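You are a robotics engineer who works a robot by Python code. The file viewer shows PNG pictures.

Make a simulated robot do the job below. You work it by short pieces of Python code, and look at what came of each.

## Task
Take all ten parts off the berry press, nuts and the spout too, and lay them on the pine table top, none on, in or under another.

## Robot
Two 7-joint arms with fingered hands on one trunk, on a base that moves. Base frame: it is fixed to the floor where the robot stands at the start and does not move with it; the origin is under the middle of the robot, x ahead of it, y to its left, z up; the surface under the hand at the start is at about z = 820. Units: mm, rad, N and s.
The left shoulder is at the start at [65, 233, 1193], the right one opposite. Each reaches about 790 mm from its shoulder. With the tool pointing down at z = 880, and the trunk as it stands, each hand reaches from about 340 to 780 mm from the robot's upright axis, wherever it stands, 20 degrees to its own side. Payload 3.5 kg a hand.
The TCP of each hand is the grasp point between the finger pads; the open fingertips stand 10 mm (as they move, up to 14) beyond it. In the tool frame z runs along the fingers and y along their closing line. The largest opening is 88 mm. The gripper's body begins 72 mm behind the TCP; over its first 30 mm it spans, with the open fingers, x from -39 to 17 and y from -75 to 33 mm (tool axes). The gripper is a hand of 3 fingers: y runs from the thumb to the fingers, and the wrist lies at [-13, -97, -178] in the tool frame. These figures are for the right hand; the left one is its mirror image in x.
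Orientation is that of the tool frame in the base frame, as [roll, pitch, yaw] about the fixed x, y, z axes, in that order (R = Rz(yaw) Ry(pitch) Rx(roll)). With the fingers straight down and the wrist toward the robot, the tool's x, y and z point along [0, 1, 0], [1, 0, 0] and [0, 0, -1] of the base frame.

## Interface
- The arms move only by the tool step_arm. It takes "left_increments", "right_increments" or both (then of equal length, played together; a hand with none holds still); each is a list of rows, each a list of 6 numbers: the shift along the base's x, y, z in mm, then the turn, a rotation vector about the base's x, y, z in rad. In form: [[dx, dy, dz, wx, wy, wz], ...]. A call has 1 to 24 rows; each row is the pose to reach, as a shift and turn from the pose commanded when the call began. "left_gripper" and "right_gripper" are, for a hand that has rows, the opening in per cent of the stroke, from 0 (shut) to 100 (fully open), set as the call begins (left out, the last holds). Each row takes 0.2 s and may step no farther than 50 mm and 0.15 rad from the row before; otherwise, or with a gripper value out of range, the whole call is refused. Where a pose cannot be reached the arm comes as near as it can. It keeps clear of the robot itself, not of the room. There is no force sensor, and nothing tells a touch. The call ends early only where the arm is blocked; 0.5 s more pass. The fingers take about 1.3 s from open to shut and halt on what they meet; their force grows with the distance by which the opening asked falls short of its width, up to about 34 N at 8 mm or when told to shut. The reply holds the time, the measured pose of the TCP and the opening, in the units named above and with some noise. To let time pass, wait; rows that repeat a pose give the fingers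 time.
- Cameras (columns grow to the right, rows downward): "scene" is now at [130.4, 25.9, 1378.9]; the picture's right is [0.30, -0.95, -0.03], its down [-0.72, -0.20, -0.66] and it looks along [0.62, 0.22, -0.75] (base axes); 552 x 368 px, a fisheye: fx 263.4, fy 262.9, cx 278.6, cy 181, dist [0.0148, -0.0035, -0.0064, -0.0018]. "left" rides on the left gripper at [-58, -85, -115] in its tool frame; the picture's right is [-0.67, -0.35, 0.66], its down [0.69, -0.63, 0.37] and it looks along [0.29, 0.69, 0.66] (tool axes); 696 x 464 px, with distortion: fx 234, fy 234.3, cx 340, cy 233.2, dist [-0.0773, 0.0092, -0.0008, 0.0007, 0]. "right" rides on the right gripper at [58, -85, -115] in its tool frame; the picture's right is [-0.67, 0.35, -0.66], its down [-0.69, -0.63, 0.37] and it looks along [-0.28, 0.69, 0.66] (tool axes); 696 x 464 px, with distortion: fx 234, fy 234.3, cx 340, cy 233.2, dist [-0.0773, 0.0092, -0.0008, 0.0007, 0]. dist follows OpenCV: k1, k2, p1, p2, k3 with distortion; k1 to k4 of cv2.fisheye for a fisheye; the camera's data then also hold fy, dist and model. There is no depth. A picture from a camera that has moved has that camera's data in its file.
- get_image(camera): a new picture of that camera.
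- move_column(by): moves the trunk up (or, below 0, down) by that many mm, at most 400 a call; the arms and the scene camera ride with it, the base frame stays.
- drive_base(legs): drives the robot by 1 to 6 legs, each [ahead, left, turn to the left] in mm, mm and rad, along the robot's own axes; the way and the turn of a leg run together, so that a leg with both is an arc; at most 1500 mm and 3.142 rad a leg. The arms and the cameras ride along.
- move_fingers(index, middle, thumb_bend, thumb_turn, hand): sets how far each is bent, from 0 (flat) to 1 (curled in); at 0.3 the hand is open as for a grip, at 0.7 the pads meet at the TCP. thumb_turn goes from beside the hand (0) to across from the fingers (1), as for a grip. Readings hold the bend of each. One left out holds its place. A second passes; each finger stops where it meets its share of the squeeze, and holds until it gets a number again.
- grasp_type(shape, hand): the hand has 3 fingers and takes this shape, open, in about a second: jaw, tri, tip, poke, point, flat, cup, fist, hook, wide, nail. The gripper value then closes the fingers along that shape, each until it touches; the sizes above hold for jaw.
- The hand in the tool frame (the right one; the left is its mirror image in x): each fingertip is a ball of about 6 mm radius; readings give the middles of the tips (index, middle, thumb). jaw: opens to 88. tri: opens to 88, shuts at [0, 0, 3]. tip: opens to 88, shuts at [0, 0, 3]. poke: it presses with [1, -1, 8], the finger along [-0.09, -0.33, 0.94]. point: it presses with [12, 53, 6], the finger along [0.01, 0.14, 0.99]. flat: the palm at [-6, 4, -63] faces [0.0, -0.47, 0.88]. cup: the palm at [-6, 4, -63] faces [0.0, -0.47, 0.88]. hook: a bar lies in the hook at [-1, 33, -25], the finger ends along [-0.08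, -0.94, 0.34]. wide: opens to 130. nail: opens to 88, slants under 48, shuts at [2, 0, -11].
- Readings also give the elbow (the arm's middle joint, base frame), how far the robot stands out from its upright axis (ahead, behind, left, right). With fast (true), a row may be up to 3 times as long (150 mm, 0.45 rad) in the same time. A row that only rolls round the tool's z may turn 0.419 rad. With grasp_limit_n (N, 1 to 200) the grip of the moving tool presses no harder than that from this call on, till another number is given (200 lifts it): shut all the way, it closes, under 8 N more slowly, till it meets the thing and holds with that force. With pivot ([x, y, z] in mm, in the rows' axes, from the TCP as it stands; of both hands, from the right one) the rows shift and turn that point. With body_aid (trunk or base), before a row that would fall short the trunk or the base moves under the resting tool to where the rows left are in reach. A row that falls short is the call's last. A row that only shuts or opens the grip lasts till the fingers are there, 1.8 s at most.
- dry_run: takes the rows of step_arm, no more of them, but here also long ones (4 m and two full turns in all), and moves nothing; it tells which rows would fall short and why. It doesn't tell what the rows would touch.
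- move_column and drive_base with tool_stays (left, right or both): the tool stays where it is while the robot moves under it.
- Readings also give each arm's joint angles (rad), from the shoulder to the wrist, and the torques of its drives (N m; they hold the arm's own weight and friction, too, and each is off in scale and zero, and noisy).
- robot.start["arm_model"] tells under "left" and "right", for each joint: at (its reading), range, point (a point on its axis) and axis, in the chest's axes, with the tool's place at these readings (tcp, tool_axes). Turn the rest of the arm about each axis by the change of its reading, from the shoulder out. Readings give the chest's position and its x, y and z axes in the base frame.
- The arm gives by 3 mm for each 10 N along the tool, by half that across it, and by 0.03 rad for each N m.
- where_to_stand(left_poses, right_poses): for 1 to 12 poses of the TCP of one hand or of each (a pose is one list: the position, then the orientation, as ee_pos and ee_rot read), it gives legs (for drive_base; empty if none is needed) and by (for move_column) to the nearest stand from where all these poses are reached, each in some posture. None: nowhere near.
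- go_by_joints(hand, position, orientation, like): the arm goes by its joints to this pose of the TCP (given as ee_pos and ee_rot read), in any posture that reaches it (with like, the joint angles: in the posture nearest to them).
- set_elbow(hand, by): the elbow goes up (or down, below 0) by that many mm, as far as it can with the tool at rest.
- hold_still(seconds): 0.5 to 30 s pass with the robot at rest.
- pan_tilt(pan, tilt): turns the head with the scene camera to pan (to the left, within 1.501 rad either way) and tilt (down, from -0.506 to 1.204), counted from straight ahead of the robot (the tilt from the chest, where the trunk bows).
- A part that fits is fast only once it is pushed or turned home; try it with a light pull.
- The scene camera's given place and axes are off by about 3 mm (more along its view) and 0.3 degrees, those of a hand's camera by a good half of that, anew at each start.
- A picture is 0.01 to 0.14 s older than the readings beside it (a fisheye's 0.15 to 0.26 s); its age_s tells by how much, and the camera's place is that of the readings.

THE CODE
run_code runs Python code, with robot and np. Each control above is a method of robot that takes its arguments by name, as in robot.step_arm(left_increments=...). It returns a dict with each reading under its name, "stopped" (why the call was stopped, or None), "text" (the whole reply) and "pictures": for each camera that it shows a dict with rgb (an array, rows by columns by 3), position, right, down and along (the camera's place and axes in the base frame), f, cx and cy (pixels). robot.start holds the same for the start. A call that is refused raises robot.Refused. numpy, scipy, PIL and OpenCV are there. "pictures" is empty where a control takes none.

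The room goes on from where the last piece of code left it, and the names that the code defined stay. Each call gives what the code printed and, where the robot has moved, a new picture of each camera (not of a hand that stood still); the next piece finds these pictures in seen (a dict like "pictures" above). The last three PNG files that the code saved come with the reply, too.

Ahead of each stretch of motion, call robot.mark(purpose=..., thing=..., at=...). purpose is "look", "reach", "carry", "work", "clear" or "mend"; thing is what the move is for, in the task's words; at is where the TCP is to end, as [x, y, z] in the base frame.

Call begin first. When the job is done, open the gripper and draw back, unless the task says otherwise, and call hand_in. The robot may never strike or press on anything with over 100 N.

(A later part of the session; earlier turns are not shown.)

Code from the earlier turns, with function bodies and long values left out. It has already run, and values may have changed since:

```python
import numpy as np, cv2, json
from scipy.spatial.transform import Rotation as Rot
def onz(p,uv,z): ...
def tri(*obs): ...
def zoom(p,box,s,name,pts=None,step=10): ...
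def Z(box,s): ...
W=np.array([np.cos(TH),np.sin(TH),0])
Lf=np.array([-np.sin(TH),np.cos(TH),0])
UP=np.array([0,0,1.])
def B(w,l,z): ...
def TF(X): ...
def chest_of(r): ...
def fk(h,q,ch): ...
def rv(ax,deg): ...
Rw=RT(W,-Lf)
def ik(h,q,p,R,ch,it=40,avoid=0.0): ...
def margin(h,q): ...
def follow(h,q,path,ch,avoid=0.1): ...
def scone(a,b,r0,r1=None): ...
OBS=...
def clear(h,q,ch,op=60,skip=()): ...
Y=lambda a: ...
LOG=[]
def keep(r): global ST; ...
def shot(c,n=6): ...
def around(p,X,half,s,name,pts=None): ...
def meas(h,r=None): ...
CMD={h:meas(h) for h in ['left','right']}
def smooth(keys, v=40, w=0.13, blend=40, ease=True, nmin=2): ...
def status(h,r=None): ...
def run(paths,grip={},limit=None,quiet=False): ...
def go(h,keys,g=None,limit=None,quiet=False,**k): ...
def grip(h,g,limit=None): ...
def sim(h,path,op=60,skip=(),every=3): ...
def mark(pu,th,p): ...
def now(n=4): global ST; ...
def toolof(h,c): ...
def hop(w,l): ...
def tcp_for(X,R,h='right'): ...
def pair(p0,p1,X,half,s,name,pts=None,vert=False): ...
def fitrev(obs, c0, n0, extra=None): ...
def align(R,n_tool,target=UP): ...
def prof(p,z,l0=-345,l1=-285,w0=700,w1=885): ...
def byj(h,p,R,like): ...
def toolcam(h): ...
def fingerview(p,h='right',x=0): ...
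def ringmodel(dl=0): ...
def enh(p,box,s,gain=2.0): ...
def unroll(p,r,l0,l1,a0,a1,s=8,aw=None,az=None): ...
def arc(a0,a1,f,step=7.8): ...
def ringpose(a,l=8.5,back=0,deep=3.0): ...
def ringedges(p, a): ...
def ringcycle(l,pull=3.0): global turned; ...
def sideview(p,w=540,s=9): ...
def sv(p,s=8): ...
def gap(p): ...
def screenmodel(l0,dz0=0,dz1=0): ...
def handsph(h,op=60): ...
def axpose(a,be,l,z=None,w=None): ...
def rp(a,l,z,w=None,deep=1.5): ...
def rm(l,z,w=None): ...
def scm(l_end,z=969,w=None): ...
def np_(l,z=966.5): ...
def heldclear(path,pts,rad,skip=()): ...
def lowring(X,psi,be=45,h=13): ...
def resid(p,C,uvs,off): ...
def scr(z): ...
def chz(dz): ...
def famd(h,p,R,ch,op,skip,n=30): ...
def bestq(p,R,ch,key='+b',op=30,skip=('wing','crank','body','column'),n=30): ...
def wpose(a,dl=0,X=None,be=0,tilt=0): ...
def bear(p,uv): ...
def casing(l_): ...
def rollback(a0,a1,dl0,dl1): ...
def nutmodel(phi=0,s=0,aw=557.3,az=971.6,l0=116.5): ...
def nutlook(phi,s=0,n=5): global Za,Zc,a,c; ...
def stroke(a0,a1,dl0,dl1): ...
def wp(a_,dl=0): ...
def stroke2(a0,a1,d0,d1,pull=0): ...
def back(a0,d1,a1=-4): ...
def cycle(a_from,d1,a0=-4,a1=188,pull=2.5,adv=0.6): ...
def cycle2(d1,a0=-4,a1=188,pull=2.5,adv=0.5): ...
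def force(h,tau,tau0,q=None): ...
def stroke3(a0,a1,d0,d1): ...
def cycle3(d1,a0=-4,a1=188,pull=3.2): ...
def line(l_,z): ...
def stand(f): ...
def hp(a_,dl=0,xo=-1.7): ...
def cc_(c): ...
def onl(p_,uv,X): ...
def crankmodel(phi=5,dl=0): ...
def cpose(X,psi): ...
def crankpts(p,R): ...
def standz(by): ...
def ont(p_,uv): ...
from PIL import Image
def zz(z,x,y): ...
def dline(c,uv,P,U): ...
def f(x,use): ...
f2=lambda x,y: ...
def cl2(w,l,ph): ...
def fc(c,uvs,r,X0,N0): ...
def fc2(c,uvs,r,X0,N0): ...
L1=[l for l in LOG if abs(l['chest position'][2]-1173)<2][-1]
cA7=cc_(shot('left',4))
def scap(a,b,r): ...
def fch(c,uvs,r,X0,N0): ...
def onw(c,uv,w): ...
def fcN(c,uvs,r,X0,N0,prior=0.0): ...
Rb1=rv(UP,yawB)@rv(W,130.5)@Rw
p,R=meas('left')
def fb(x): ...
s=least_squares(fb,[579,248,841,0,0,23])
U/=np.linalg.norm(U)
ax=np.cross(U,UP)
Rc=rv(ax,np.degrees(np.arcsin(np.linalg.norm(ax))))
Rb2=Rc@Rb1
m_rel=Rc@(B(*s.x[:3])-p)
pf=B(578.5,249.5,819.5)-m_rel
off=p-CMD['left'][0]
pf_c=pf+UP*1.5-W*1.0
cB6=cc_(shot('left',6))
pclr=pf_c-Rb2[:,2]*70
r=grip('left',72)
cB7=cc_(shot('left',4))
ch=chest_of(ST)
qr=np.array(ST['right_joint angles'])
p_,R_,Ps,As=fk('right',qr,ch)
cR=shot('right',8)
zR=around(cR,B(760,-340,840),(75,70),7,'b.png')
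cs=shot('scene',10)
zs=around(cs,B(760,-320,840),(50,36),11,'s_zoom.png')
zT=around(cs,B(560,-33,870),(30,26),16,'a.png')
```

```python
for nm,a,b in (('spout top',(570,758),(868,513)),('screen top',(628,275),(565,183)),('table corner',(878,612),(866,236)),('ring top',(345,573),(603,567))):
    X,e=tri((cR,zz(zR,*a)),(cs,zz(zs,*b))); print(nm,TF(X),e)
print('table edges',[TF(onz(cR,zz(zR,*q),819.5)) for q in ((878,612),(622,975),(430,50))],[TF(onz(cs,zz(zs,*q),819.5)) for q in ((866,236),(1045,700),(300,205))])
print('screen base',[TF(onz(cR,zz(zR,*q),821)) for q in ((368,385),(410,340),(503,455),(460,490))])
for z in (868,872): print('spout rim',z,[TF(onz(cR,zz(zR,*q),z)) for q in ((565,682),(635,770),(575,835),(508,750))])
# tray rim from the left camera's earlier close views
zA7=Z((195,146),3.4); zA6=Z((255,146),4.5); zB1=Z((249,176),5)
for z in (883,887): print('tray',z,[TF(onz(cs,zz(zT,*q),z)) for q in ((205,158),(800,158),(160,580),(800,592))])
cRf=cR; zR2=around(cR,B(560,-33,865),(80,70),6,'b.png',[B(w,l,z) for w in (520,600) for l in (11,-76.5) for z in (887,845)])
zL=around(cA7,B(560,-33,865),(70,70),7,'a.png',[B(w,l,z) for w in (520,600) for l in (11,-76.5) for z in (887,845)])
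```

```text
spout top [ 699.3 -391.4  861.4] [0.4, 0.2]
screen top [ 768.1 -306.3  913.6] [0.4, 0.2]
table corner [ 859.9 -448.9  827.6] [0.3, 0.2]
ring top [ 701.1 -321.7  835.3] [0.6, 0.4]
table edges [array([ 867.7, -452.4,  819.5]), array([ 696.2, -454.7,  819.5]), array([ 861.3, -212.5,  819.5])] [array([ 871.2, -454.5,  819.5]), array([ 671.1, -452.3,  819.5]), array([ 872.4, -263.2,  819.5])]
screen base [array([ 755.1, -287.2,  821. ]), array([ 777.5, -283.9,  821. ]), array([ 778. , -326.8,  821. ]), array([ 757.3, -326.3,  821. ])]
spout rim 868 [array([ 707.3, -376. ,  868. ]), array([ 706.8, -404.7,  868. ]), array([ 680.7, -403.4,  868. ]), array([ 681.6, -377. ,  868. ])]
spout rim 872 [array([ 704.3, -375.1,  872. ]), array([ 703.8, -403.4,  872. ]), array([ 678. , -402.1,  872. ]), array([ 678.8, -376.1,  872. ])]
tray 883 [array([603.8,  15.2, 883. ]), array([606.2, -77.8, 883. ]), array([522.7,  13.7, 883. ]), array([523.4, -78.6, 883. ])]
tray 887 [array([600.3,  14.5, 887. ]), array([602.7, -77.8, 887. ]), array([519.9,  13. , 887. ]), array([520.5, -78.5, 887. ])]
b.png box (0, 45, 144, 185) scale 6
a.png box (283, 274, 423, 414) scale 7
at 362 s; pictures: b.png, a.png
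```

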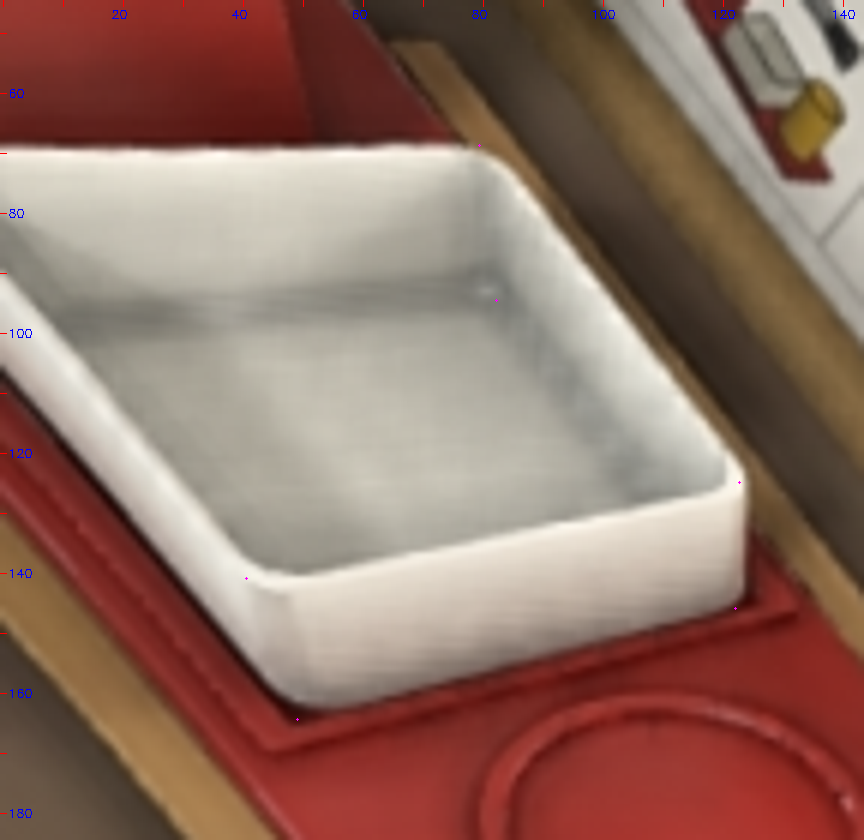

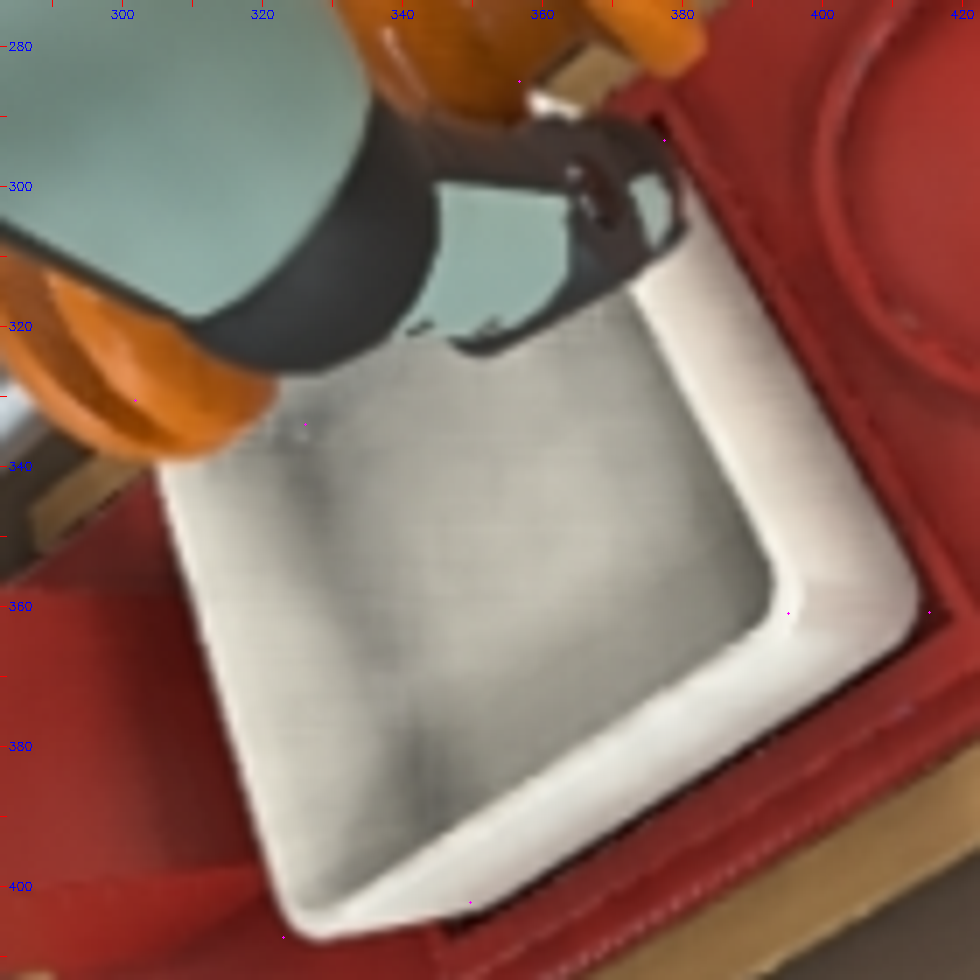

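```python
_b1=scap((578,249,825),(578,249,893),23.5); _b2=scap((578,249,864),(553,214,864),21); _b3=scap((578,249,864),(610,293,864),14); _b4=scap((578,249,890),(578,249,906),12.5)
OBS['body']=lambda P:np.minimum(np.minimum(_b1(P),_b2(P)),np.minimum(_b3(P),_b4(P)))
_sp=scone if False else None
def scyl(w,l,r,z1,z0=815):
    def f(P):
        d=np.c_[np.hypot(P[:,0]-w,P[:,1]-l)-r,np.maximum(P[:,2]-z1,z0-P[:,2])]; return np.linalg.norm(np.maximum(d,0),axis=1)+np.minimum(d.max(1),0)
    return f
OBS['spout']=scyl(699,-391,20,863)
pL=B(425,250,1080); RL=Y(-10)
pathL=smooth([CMD['left'],(pf_c-Rb2[:,2]*62,Rb2),(B(490,215,990),rv(UP,-22)@rv(W,108)@Rw),(pL,RL)],blend=30)
Q=sim('left',pathL,72,every=1)
pT=B(560,-32.5,873); pR=pT-W*35+UP*170
pathR=smooth([CMD['right'],(pR,Y(0))]); Qr=sim('right',pathR,104,every=2)
LA=[l for l in LOG if abs(l['chest position'][2]-1043)<2][-1]
a_,b_=chest_of(L1),chest_of(LA); from scipy.spatial.transform import Slerp
chT=((a_[0]*0.46+b_[0]*0.54)-W*4,Slerp([0,1],Rot.from_matrix([a_[1],b_[1]]))(0.54).as_matrix()); print(TF(chT[0]),LA['robot x, y, heading'])
pTf=B(790,-390,848)
p_=smooth([(pT+UP*100,Y(0)),(pT,Y(0))])+smooth([(pT,Y(0)),(pT+UP*35,Y(0)),(B(575,-200,935),Y(0)),(B(690,-395,935),Y(0)),(pTf+UP*70,Y(0)),(pTf,Y(0))])
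Q2,E=follow('right',Qr[-1],p_,chT)
for i in range(0,len(p_),2): print(TF(p_[i][0]).round(),Q2[i].round(2),'m%.2f'%margin('right',Q2[i]).min(),round(E[i],3),TF(fk('right',Q2[i],chT)[2][3]).round(),clear('right',Q2[i],chT,92,('tray',))[:2])
print(Q2[-1].round(2),E[-1],clear('right',Q2[-1],chT,104,('tray',))[:3])
```

```text
[567. 234. 888.] [ 0.99  1.26 -1.3   2.04  0.49 -1.23  1.01] m0.47  [ 264.  415. 1130.] [(13, 'body', 5), (35, 'sq', 20)]
[550. 214. 916.] [ 1.03  1.28 -1.27  2.16  0.61 -1.37  1.04] m0.35  [ 266.  416. 1140.] [(31, 'body', 5), (60, 'sq', 20)]
[534. 212. 937.] [ 1.06  1.34 -1.22  2.23  0.78 -1.39  1.09] m0.28  [ 258.  423. 1159.] [(41, 'body', 5), (71, 'wall', 36)]
[519. 213. 954.] [ 1.09  1.41 -1.18  2.27  0.93 -1.37  1.12] m0.24  [ 248.  430. 1178.] [(52, 'body', 5), (76, 'wall', 36)]
[505. 214. 972.] [ 1.12  1.48 -1.14  2.3   1.09 -1.34  1.15] m0.21  [ 235.  436. 1197.] [(67, 'body', 5), (84, 'wall', 36)]
[490. 216. 991.] [ 1.15  1.56 -1.11  2.33  1.24 -1.29  1.16] m0.19  [ 218.  442. 1216.] [(85, 'body', 5), (97, 'wall', 36)]
[ 469.  226. 1019.] [ 1.18  1.71 -1.06  2.37  1.4  -1.21  1.15] m0.14  [ 184.  449. 1243.] [(114, 'body', 5), (117, 'wall', 26)]
[ 447.  238. 1050.] [ 1.2   1.87 -1.02  2.39  1.58 -1.11  1.09] m0.12  [ 143.  451. 1270.] [(136, 'wall', 27), (148, 'body', 5)]
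[ 432.  246. 1071.] [ 1.22  1.98 -1.    2.4   1.73 -1.05  1.03] m0.11  [ 113.  448. 1286.] [(146, 'wall', 28), (173, 'body', 5)]
[ 425.  250. 1080.] [ 1.23  2.02 -1.    2.4   1.8  -1.03  1.  ] m0.12  [ 100.  446. 1292.] [(149, 'wall', 28), (184, 'body', 5)]
least (13, 'body', 5)
[ 553. -324. 1075.] [ 1.26  1.37 -0.87  1.99  1.68 -1.48  1.23] m0.52  [ 266. -560. 1206.] [(187, 'cup', 0), (199, 'hopper', 0)]
[ 546. -251. 1067.] [ 1.38  1.19 -0.97  2.04  1.63 -1.65  1.55] m0.47  [ 312. -524. 1202.] [(170, 'hopper', 0), (174, 'cup', 5)]
[ 539. -178. 1059.] [ 1.5   0.98 -1.08  2.02  1.61 -1.79  1.83] m0.49  [ 356. -471. 1203.] [(152, 'hopper', 0), (178, 'cup', 5)]
[ 532. -105. 1051.] [ 1.61  0.76 -1.18  1.93  1.62 -1.89  2.05] m0.59  [ 388. -405. 1209.] [(149, 'hopper', 5), (155, 'tray', 0)]
[ 526.  -43. 1044.] [ 1.69  0.56 -1.25  1.79  1.64 -1.93  2.18] m0.72  [ 402. -343. 1214.] [(115, 'column', 0), (147, 'tray', 5)]
[ 525.  -32. 1043.] [ 1.71  0.53 -1.26  1.76  1.64 -1.94  2.2 ] m0.75  [ 403. -331. 1215.] [(108, 'column', 0), (146, 'tray', 5)]
least (108, 'column', 0)
[  82.1  -65.8 1102.6] [51.8, -56.4, 0.268]
[560. -32. 959.] [ 1.75  0.56 -1.25  1.79  1.62 -1.96  2.22] m0.72 0.0 [ 442. -332. 1129.] [(64, 'column', 0), (87, 'hopper', 5)]
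[560. -32. 902.] [ 1.65  0.52 -1.3   1.79  1.46 -1.89  2.22] m0.72 0.0 [ 442. -331. 1092.] [(43, 'base', 0), (55, 'column', 22)]
[560. -32. 873.] [ 1.59  0.5  -1.33  1.77  1.38 -1.85  2.21] m0.74 0.0 [ 440. -331. 1073.] [(15, 'base', 5), (31, 'mat', 5)]
[563. -61. 913.] [ 1.64  0.62 -1.29  1.86  1.48 -1.89  2.19] m0.65 0.0 [ 438. -360. 1099.] [(53, 'hopper', 5), (54, 'base', 5)]
[ 569. -135.  924.] [ 1.57  0.86 -1.23  2.    1.48 -1.82  2.07] m0.51 0.0 [ 415. -429. 1105.] [(35, 'hopper', 5), (66, 'base', 5)]
[ 581. -208.  935.] [ 1.49  1.07 -1.15  2.06  1.47 -1.69  1.86] m0.46 0.0 [ 379. -488. 1111.] [(44, 'hopper', 0), (50, 'cup', 5)]
[ 618. -273.  935.] [ 1.41  1.19 -1.09  1.93  1.45 -1.51  1.57] m0.58 0.0 [ 352. -518. 1109.] [(31, 'cup', 0), (60, 'hopper', 0)]
[ 656. -338.  935.] [ 1.35  1.25 -1.04  1.74  1.47 -1.35  1.27] m0.77 0.0 [ 337. -532. 1108.] [(49, 'screen', 0), (60, 'cup', 0)]
[ 703. -393.  933.] [ 1.35  1.21 -1.01  1.45  1.53 -1.25  0.96] m1.07 0.0 [ 345. -525. 1101.] [(66, 'spout', 10), (68, 'screen', 0)]
[ 777. -391.  918.] [ 1.44  0.93 -1.01  0.94  1.54 -1.18  0.67] m0.91 0.0 [ 398. -459. 1086.] [(47, 'spout', 10), (76, 'screen', 11)]
[ 790. -390.  859.] [ 1.4   0.81 -1.02  0.76  1.49 -1.04  0.55] m0.73 0.0 [ 408. -434. 1058.] [(12, 'spout', 10), (30, 'table', 0)]
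[ 1.38  0.8  -1.02  0.74  1.48 -1.01  0.53] 2.00657879323567e-06 [(6, 'spout', 10), (19, 'table', 0), (42, 'ring', 10)]
at 362 s; pictures: none, as the robot has not moved
```

```python
pL=B(440,270,1080)
pathL=smooth([CMD['left'],(pf_c-Rb2[:,2]*62,Rb2),(B(495,220,990),rv(UP,-22)@rv(W,108)@Rw),(pL,RL)],blend=30)
pathR=smooth([CMD['right'],(pR,Y(0))],v=36)
print(len(pathL),len(pathR))
mark('reach','tray',pT)
r=run({'left':pathL,'right':pathR},{'right':80})
cF0=cc_(shot('left',6)); Image.fromarray(cF0['rgb']).resize((1392,928),Image.LANCZOS).save('l_full.png')
r=keep(robot.drive_base(legs=[[35,0,0]])); print(r['robot x, y, heading'])
r=keep(robot.move_column(by=-70)); print(r['chest position'])
for h in ('left','right'): CMD[h]=meas(h); status(h)
```

```text
10 11
left t 365.7 at [ 440.9  270.5 1078.3] off [ 0.9  0.5 -1.7] rot off [-0.2  0.3 -0.2] grip 64.6 q [ 1.23  2.02 -1.01  2.32  1.85 -1.02  0.89] elbow [ 100.  448. 1290.] chest z 1170.9
right t 365.7 at [ 527.   -31.1 1041.3] off [ 2.   1.4 -1.7] rot off [-0.3  0.4  0.3] grip 104.6 q [ 1.71  0.53 -1.25  1.76  1.65 -1.94  2.19] elbow [ 405. -332. 1214.] chest z 1170.9
[86.6, -49.4, 0.27]
[119.4, -39.3, 1098.9]
left t 368.6 at [ 475.6  270.5 1008.8] off [0. 0. 0.] rot off [0. 0. 0.] grip 64.6 q [ 0.86  2.29 -0.65  2.37  1.96 -0.74  0.73] elbow [ 126.  411. 1272.] chest z 1098.9
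right t 368.6 at [560.2 -32.2 971.7] off [0. 0. 0.] rot off [0. 0. 0.] grip 104.6 q [ 2.02  0.61 -1.48  1.87  1.72 -1.74  2.27] elbow [ 452. -327. 1203.] chest z 1098.9
at 369 s; pictures: scene, right, left, l_full.png
```

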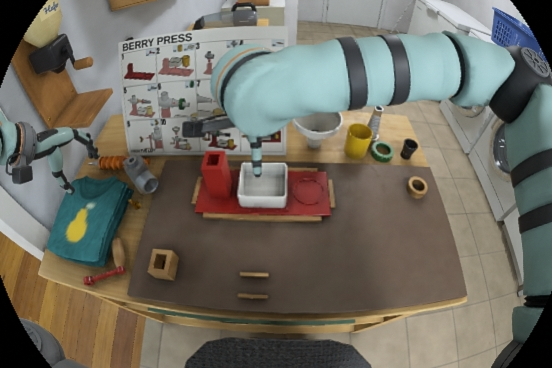

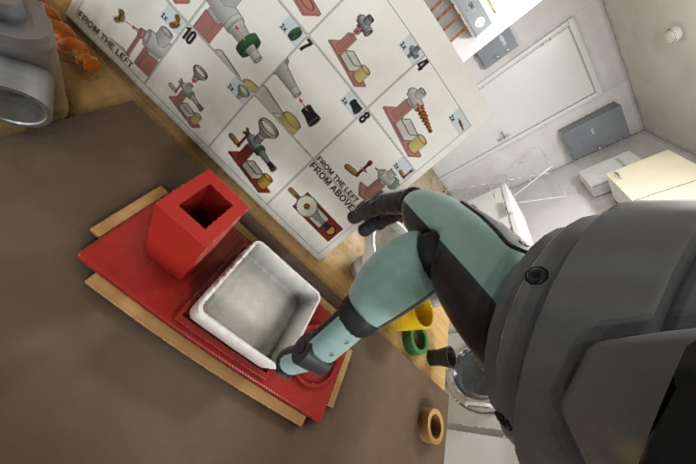

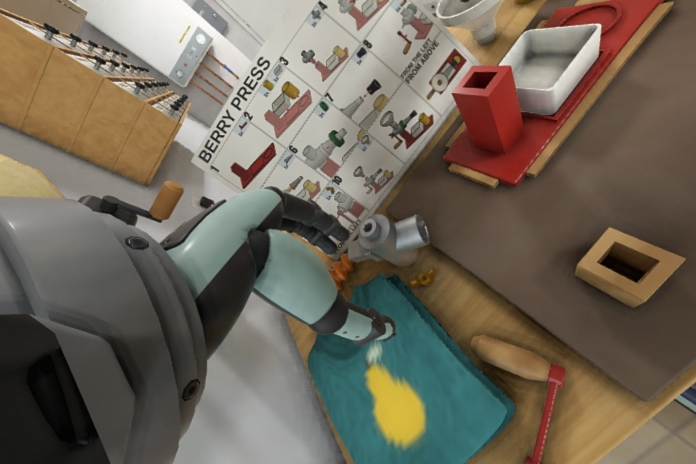

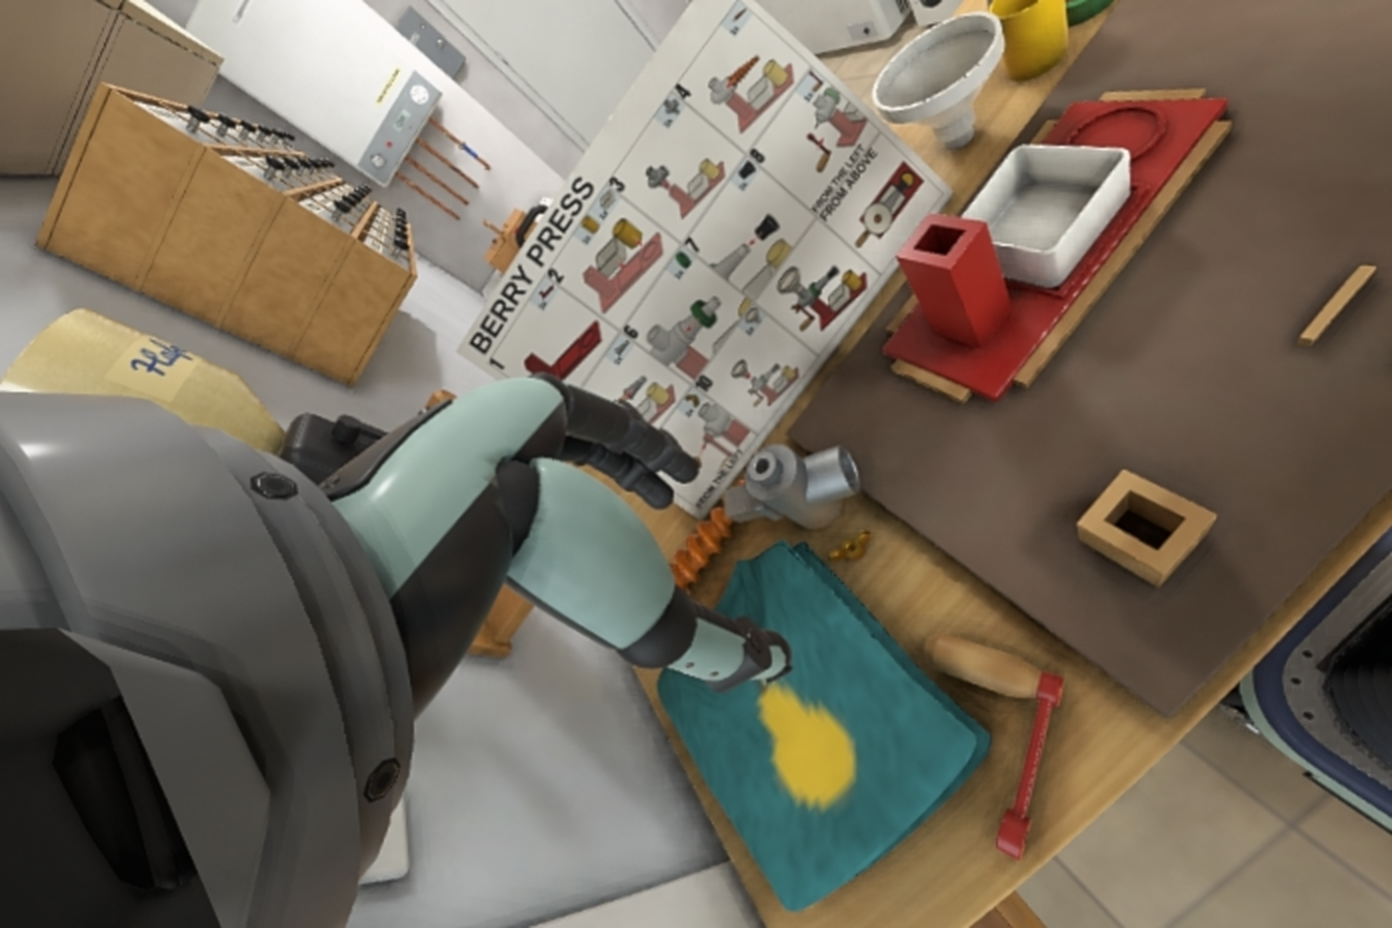

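```python
cT=shot('right',8); zT=around(cT,B(560,-33,875),(85,80),6,'b.png',[B(w,l,z) for w in (520,600) for l in (12,-77) for z in (887,845)])
print(ST['right_fingertips'])
cs=shot('scene',8); zs=around(cs,B(560,-33,875),(36,32),13,'s_zoom.png',[B(w,l,z) for w in (520,600) for l in (12,-77) for z in (887,)])
```

```text
b.png box (179, 222, 349, 382) scale 6
[[4.8, 57.3, -3.2], [-9.4, 57.7, -0.4], [0.5, -57.5, -3.1]]
s_zoom.png box (226, 150, 298, 214) scale 13
at 369 s; pictures: b.png, s_zoom.png
```

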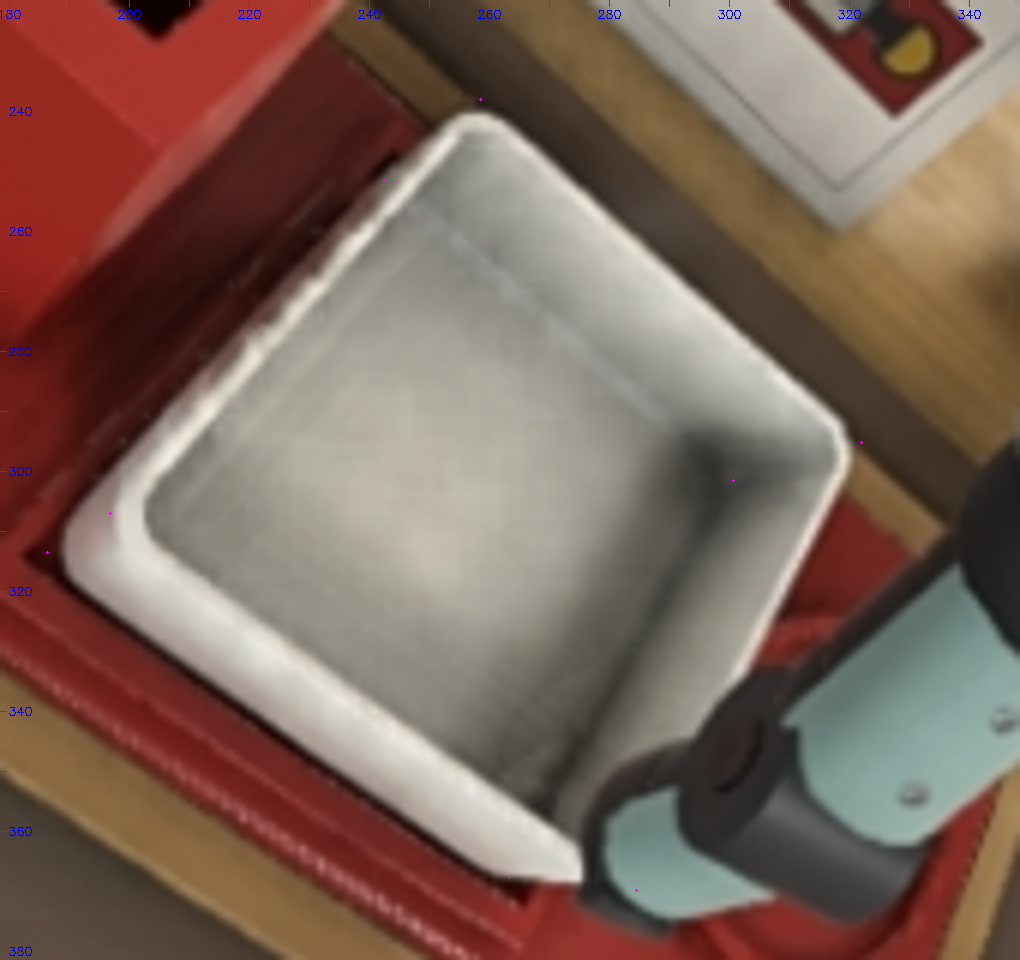

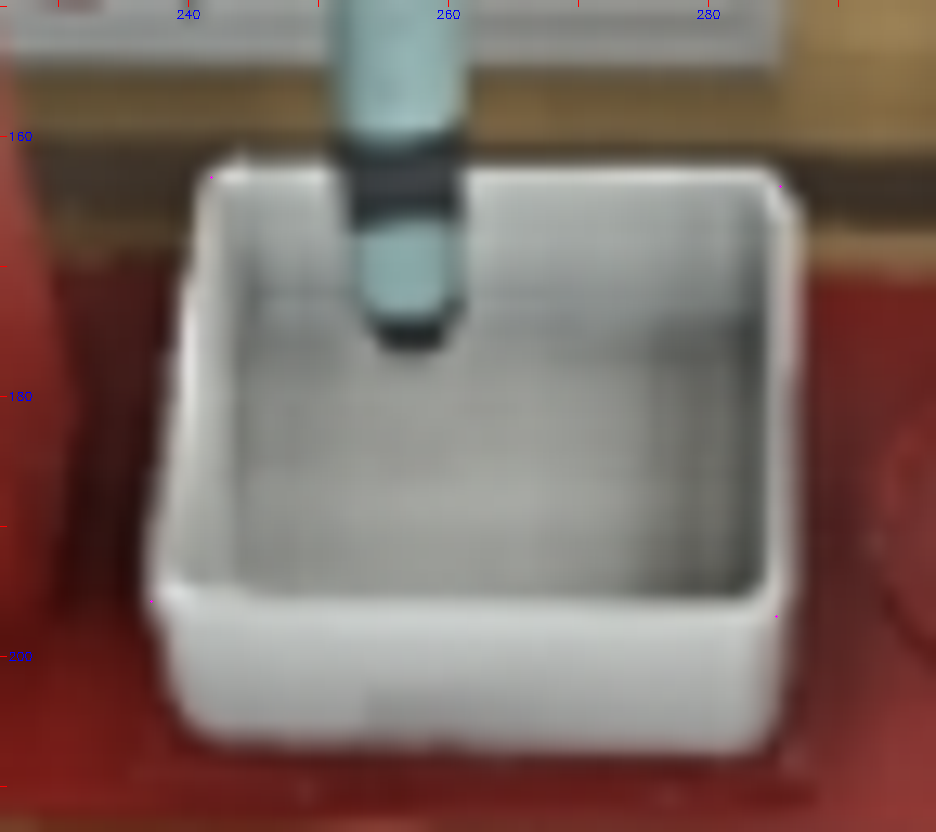

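```python
pT=B(560,-32,875)
r=go('right',[(pT,Y(0))],v=28); print(r['right_fingertips'])
cT1=shot('right',3)
r=grip('right',0,13); print(r['right_fingertips'],r['right_joint torques'])
cT2=shot('right',4); zT=around(cT2,B(560,-33,870),(135,125),3.8,'b.png')
```

```text
right t 370.5 at [560.8 -30.6 874.1] off [ 0.8  1.4 -0.9] rot off [ 0.1  0.3 -0.2] grip 104.6 q [ 1.85  0.53 -1.58  1.85  1.47 -1.67  2.35] elbow [ 466. -320. 1142.] chest z 1099.0
[[4.8, 57.3, -3.2], [-9.4, 57.7, -0.4], [0.5, -57.5, -3.1]]
right t 371.8 at [561.5 -29.9 875.4] off [1.5 2.1 0.4] rot off [ 0.1  0.3 -0.2] grip 85.2 q [ 1.85  0.53 -1.58  1.85  1.47 -1.66  2.35] elbow [ 462. -320. 1143.] chest z 1099.0
[[5.4, 49.9, 2.0], [-8.4, 43.5, 3.9], [0.0, -54.2, 0.3]] [12.33, 3.75, 5.97, -0.17, -0.2, -0.17, -0.03]
b.png box (187, 156, 457, 406) scale 3.8
at 372 s; pictures: scene, right, b.png
```

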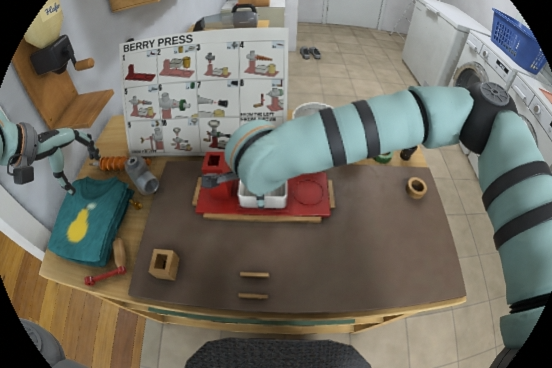

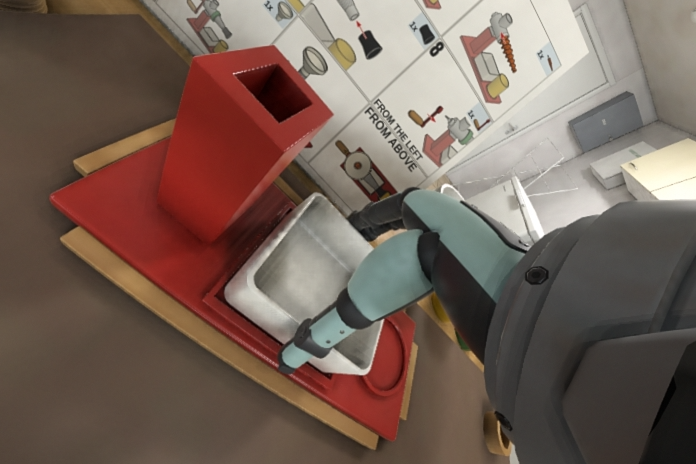

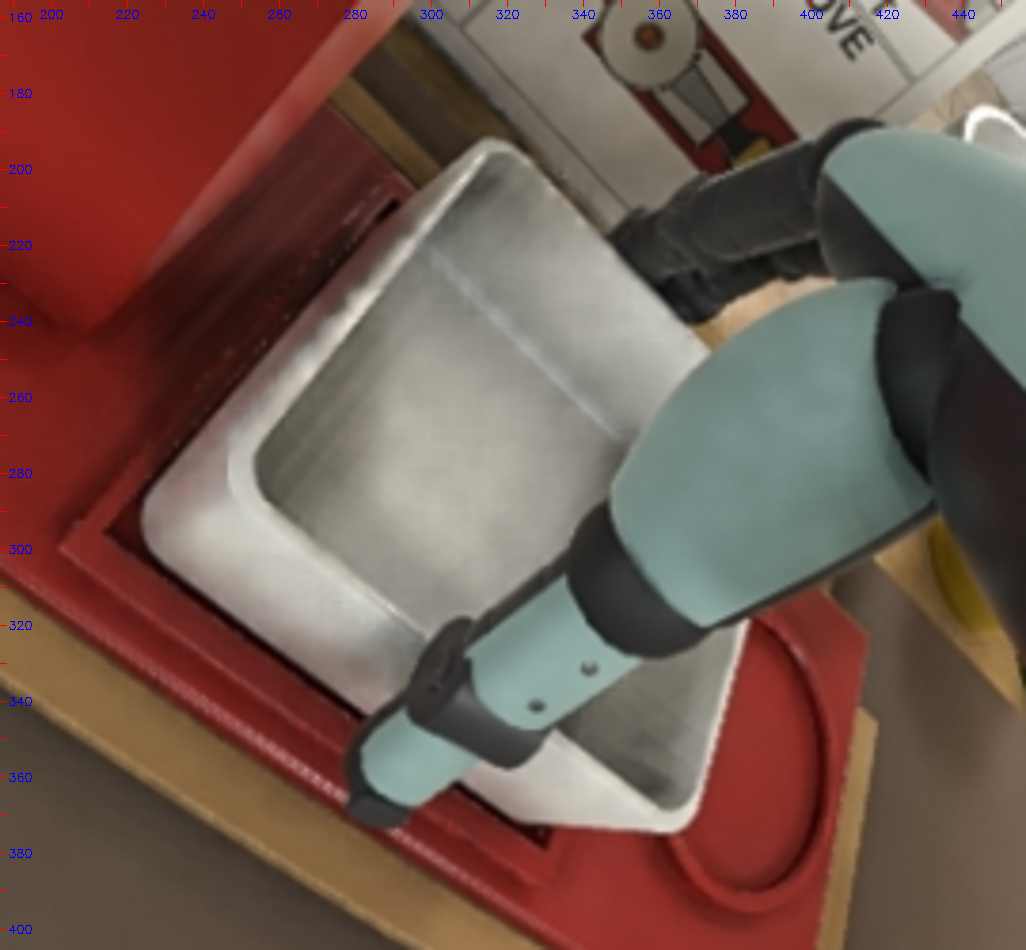

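```python
r=robot.get_image(camera='left'); print({k:v for k,v in r.items() if k.startswith('right_') and ('tip' in k or 'bend' in k or 'grip' in k)})
cL=cc_(shot('left',12)); zL=around(cL,B(560,-32,890),(60,60),9,'a.png')
zT=around(cT2,B(515,-30,880),(45,45),11,'b.png')
print(handsph('right',92).round()[:15])
```

```text
{}
a.png box (475, 0, 595, 109) scale 9
b.png box (250, 296, 340, 386) scale 11
[[  5.  52.   3.   6.]
 [  5.  56. -13.   8.]
 [  5.  56. -28.   9.]
 [  5.  52. -44.  10.]
 [  5.  45. -60.  12.]
 [ -9.  52.   3.   6.]
 [ -9.  56. -13.   8.]
 [ -9.  56. -28.   9.]
 [ -9.  52. -44.  10.]
 [ -9.  45. -60.  12.]
 [ -0. -52.   2.   7.]
 [ -1. -49. -16.  10.]
 [ -2. -46. -33.  12.]
 [ -2. -43. -50.  14.]
 [ -3. -40. -68.  17.]]
at 372 s; pictures: a.png, b.png
```

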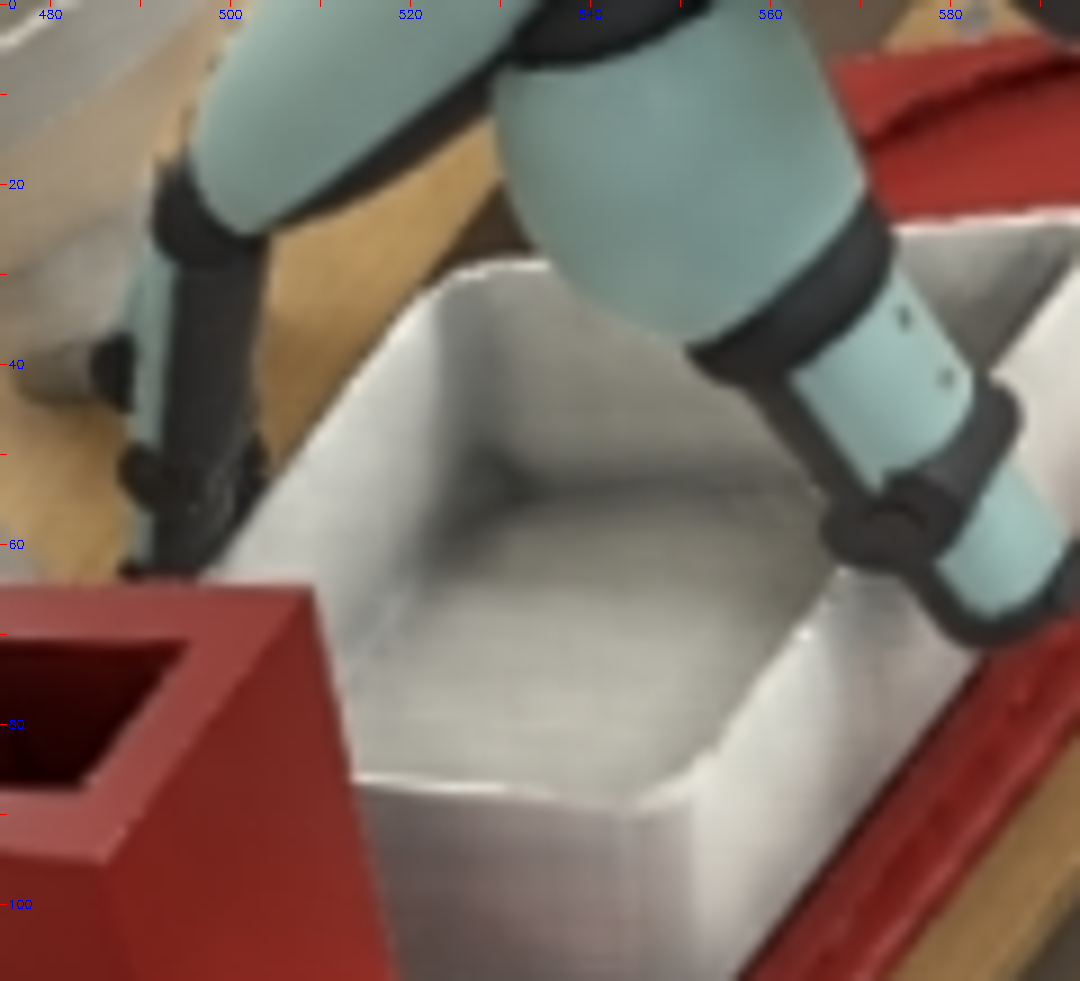

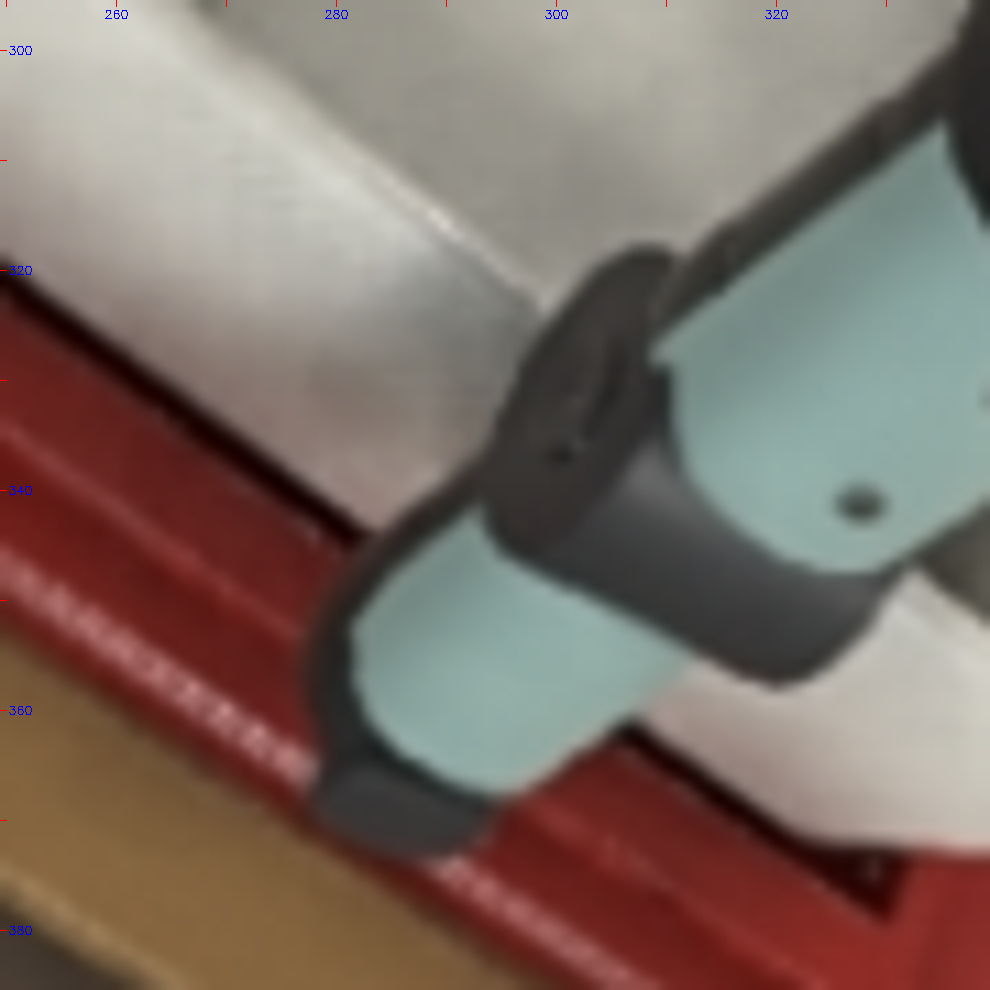

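```python
mark('carry','tray',pTf)
r=go('right',[(pT+UP*13,Y(0))],v=5); print(r['right_fingertips'],r['right_bend'],r['right_joint torques'])
cT3=shot('right',4); zoom(cT3,(187,156,457,406),3.8,'b.png')
cL=cc_(shot('left',8)); zoom(cL,(475,0,595,109),9,'a.png')
```

```text
right t 373.3 at [561.6 -30.3 888.3] off [1.6 1.7 0.3] rot off [ 0.1  0.3 -0.3] grip 83.9 q [ 1.87  0.54 -1.57  1.86  1.5  -1.68  2.35] elbow [ 462. -321. 1149.] chest z 1099.0
[[5.2, 47.5, 2.7], [-8.9, 45.3, 3.4], [0.3, -51.6, 1.1]] [0.31, 0.35, 0.24, 0.97] [12.77, 4.23, 6.52, -0.15, -0.5, -0.09, -0.1]
at 373 s; pictures: scene, right, b.png, a.png
```

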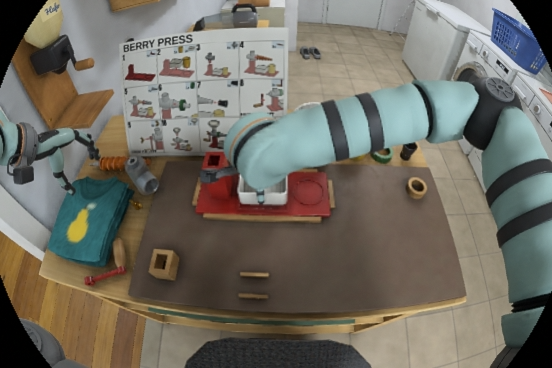

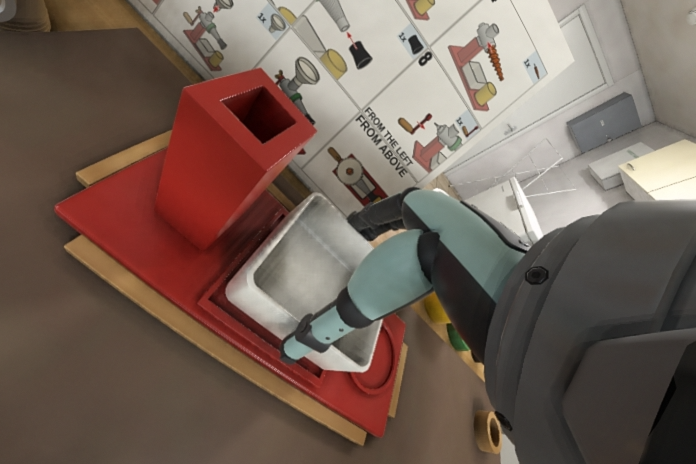

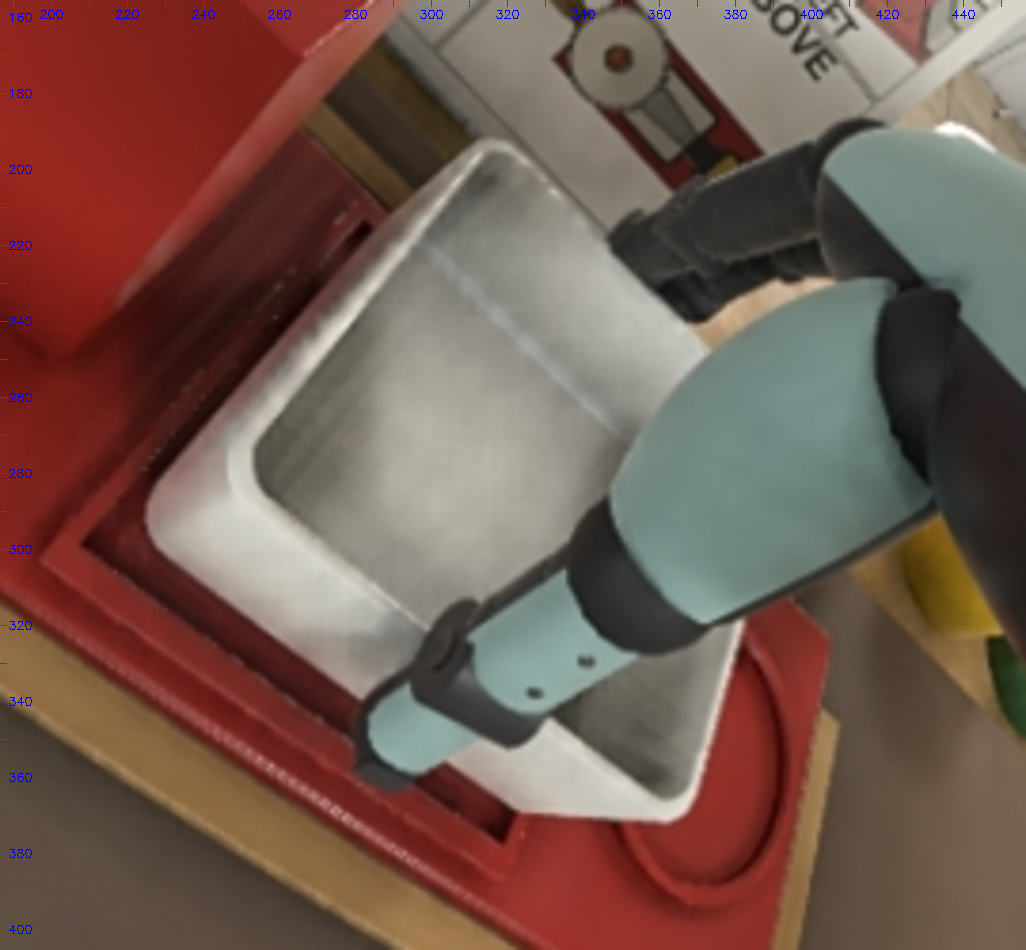

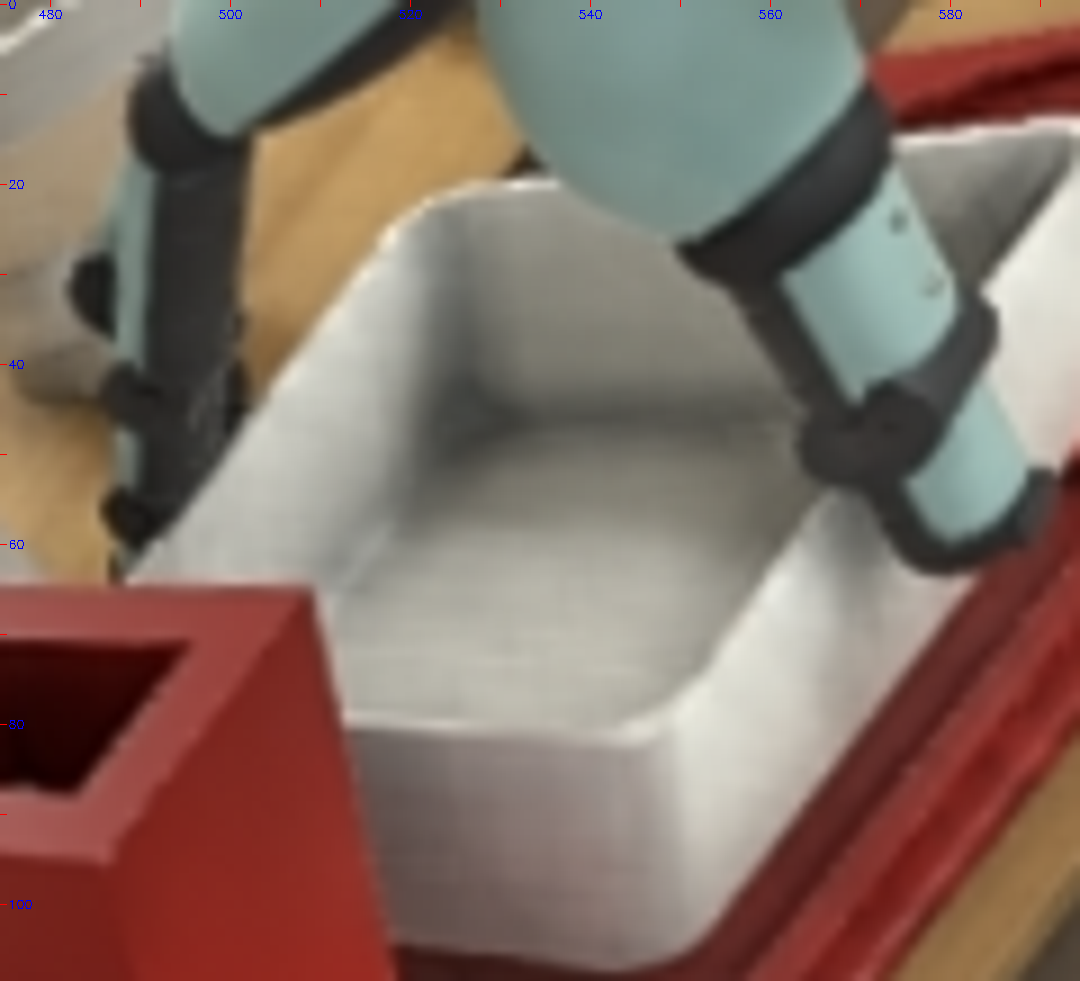

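```python
r=keep(robot.hold_still(seconds=1.5)); print(r['right_fingertips'],r['right_grip_width'])
cT4=shot('right',4); zoom(cT4,(187,156,457,406),3.8,'b.png')
import cv2
def flow(a,b,pts,h=9):
    A=cv2.cvtColor(a['rgb'],cv2.COLOR_RGB2GRAY); Bq=cv2.cvtColor(b['rgb'],cv2.COLOR_RGB2GRAY)
    P=np.array(pts,np.float32).reshape(-1,1,2); Q,st,er=cv2.calcOpticalFlowPyrLK(A,Bq,P,None,winSize=(2*h+1,2*h+1),maxLevel=1)
    return (Q-P).reshape(-1,2).round(2).tolist()
cp=[(252,280),(316,200),(364,366),(299,332)]
print(flow(cT2,cT3,cp,6),flow(cT3,cT4,cp,6))
```

```text
[[5.2, 47.5, 2.7], [-8.9, 45.3, 3.4], [-0.5, -51.1, 0.7]] 83.8
[[-0.28999999165534973, -1.7799999713897705], [-0.6499999761581421, -0.44999998807907104], [-0.7699999809265137, -2.7899999618530273], [0.6200000047683716, -4.380000114440918]] [[0.6100000143051147, 1.2799999713897705], [-0.10999999940395355, 0.3199999928474426], [0.8399999737739563, -0.07999999821186066], [0.8299999833106995, 0.9900000095367432]]
at 375 s; pictures: scene, b.png
```

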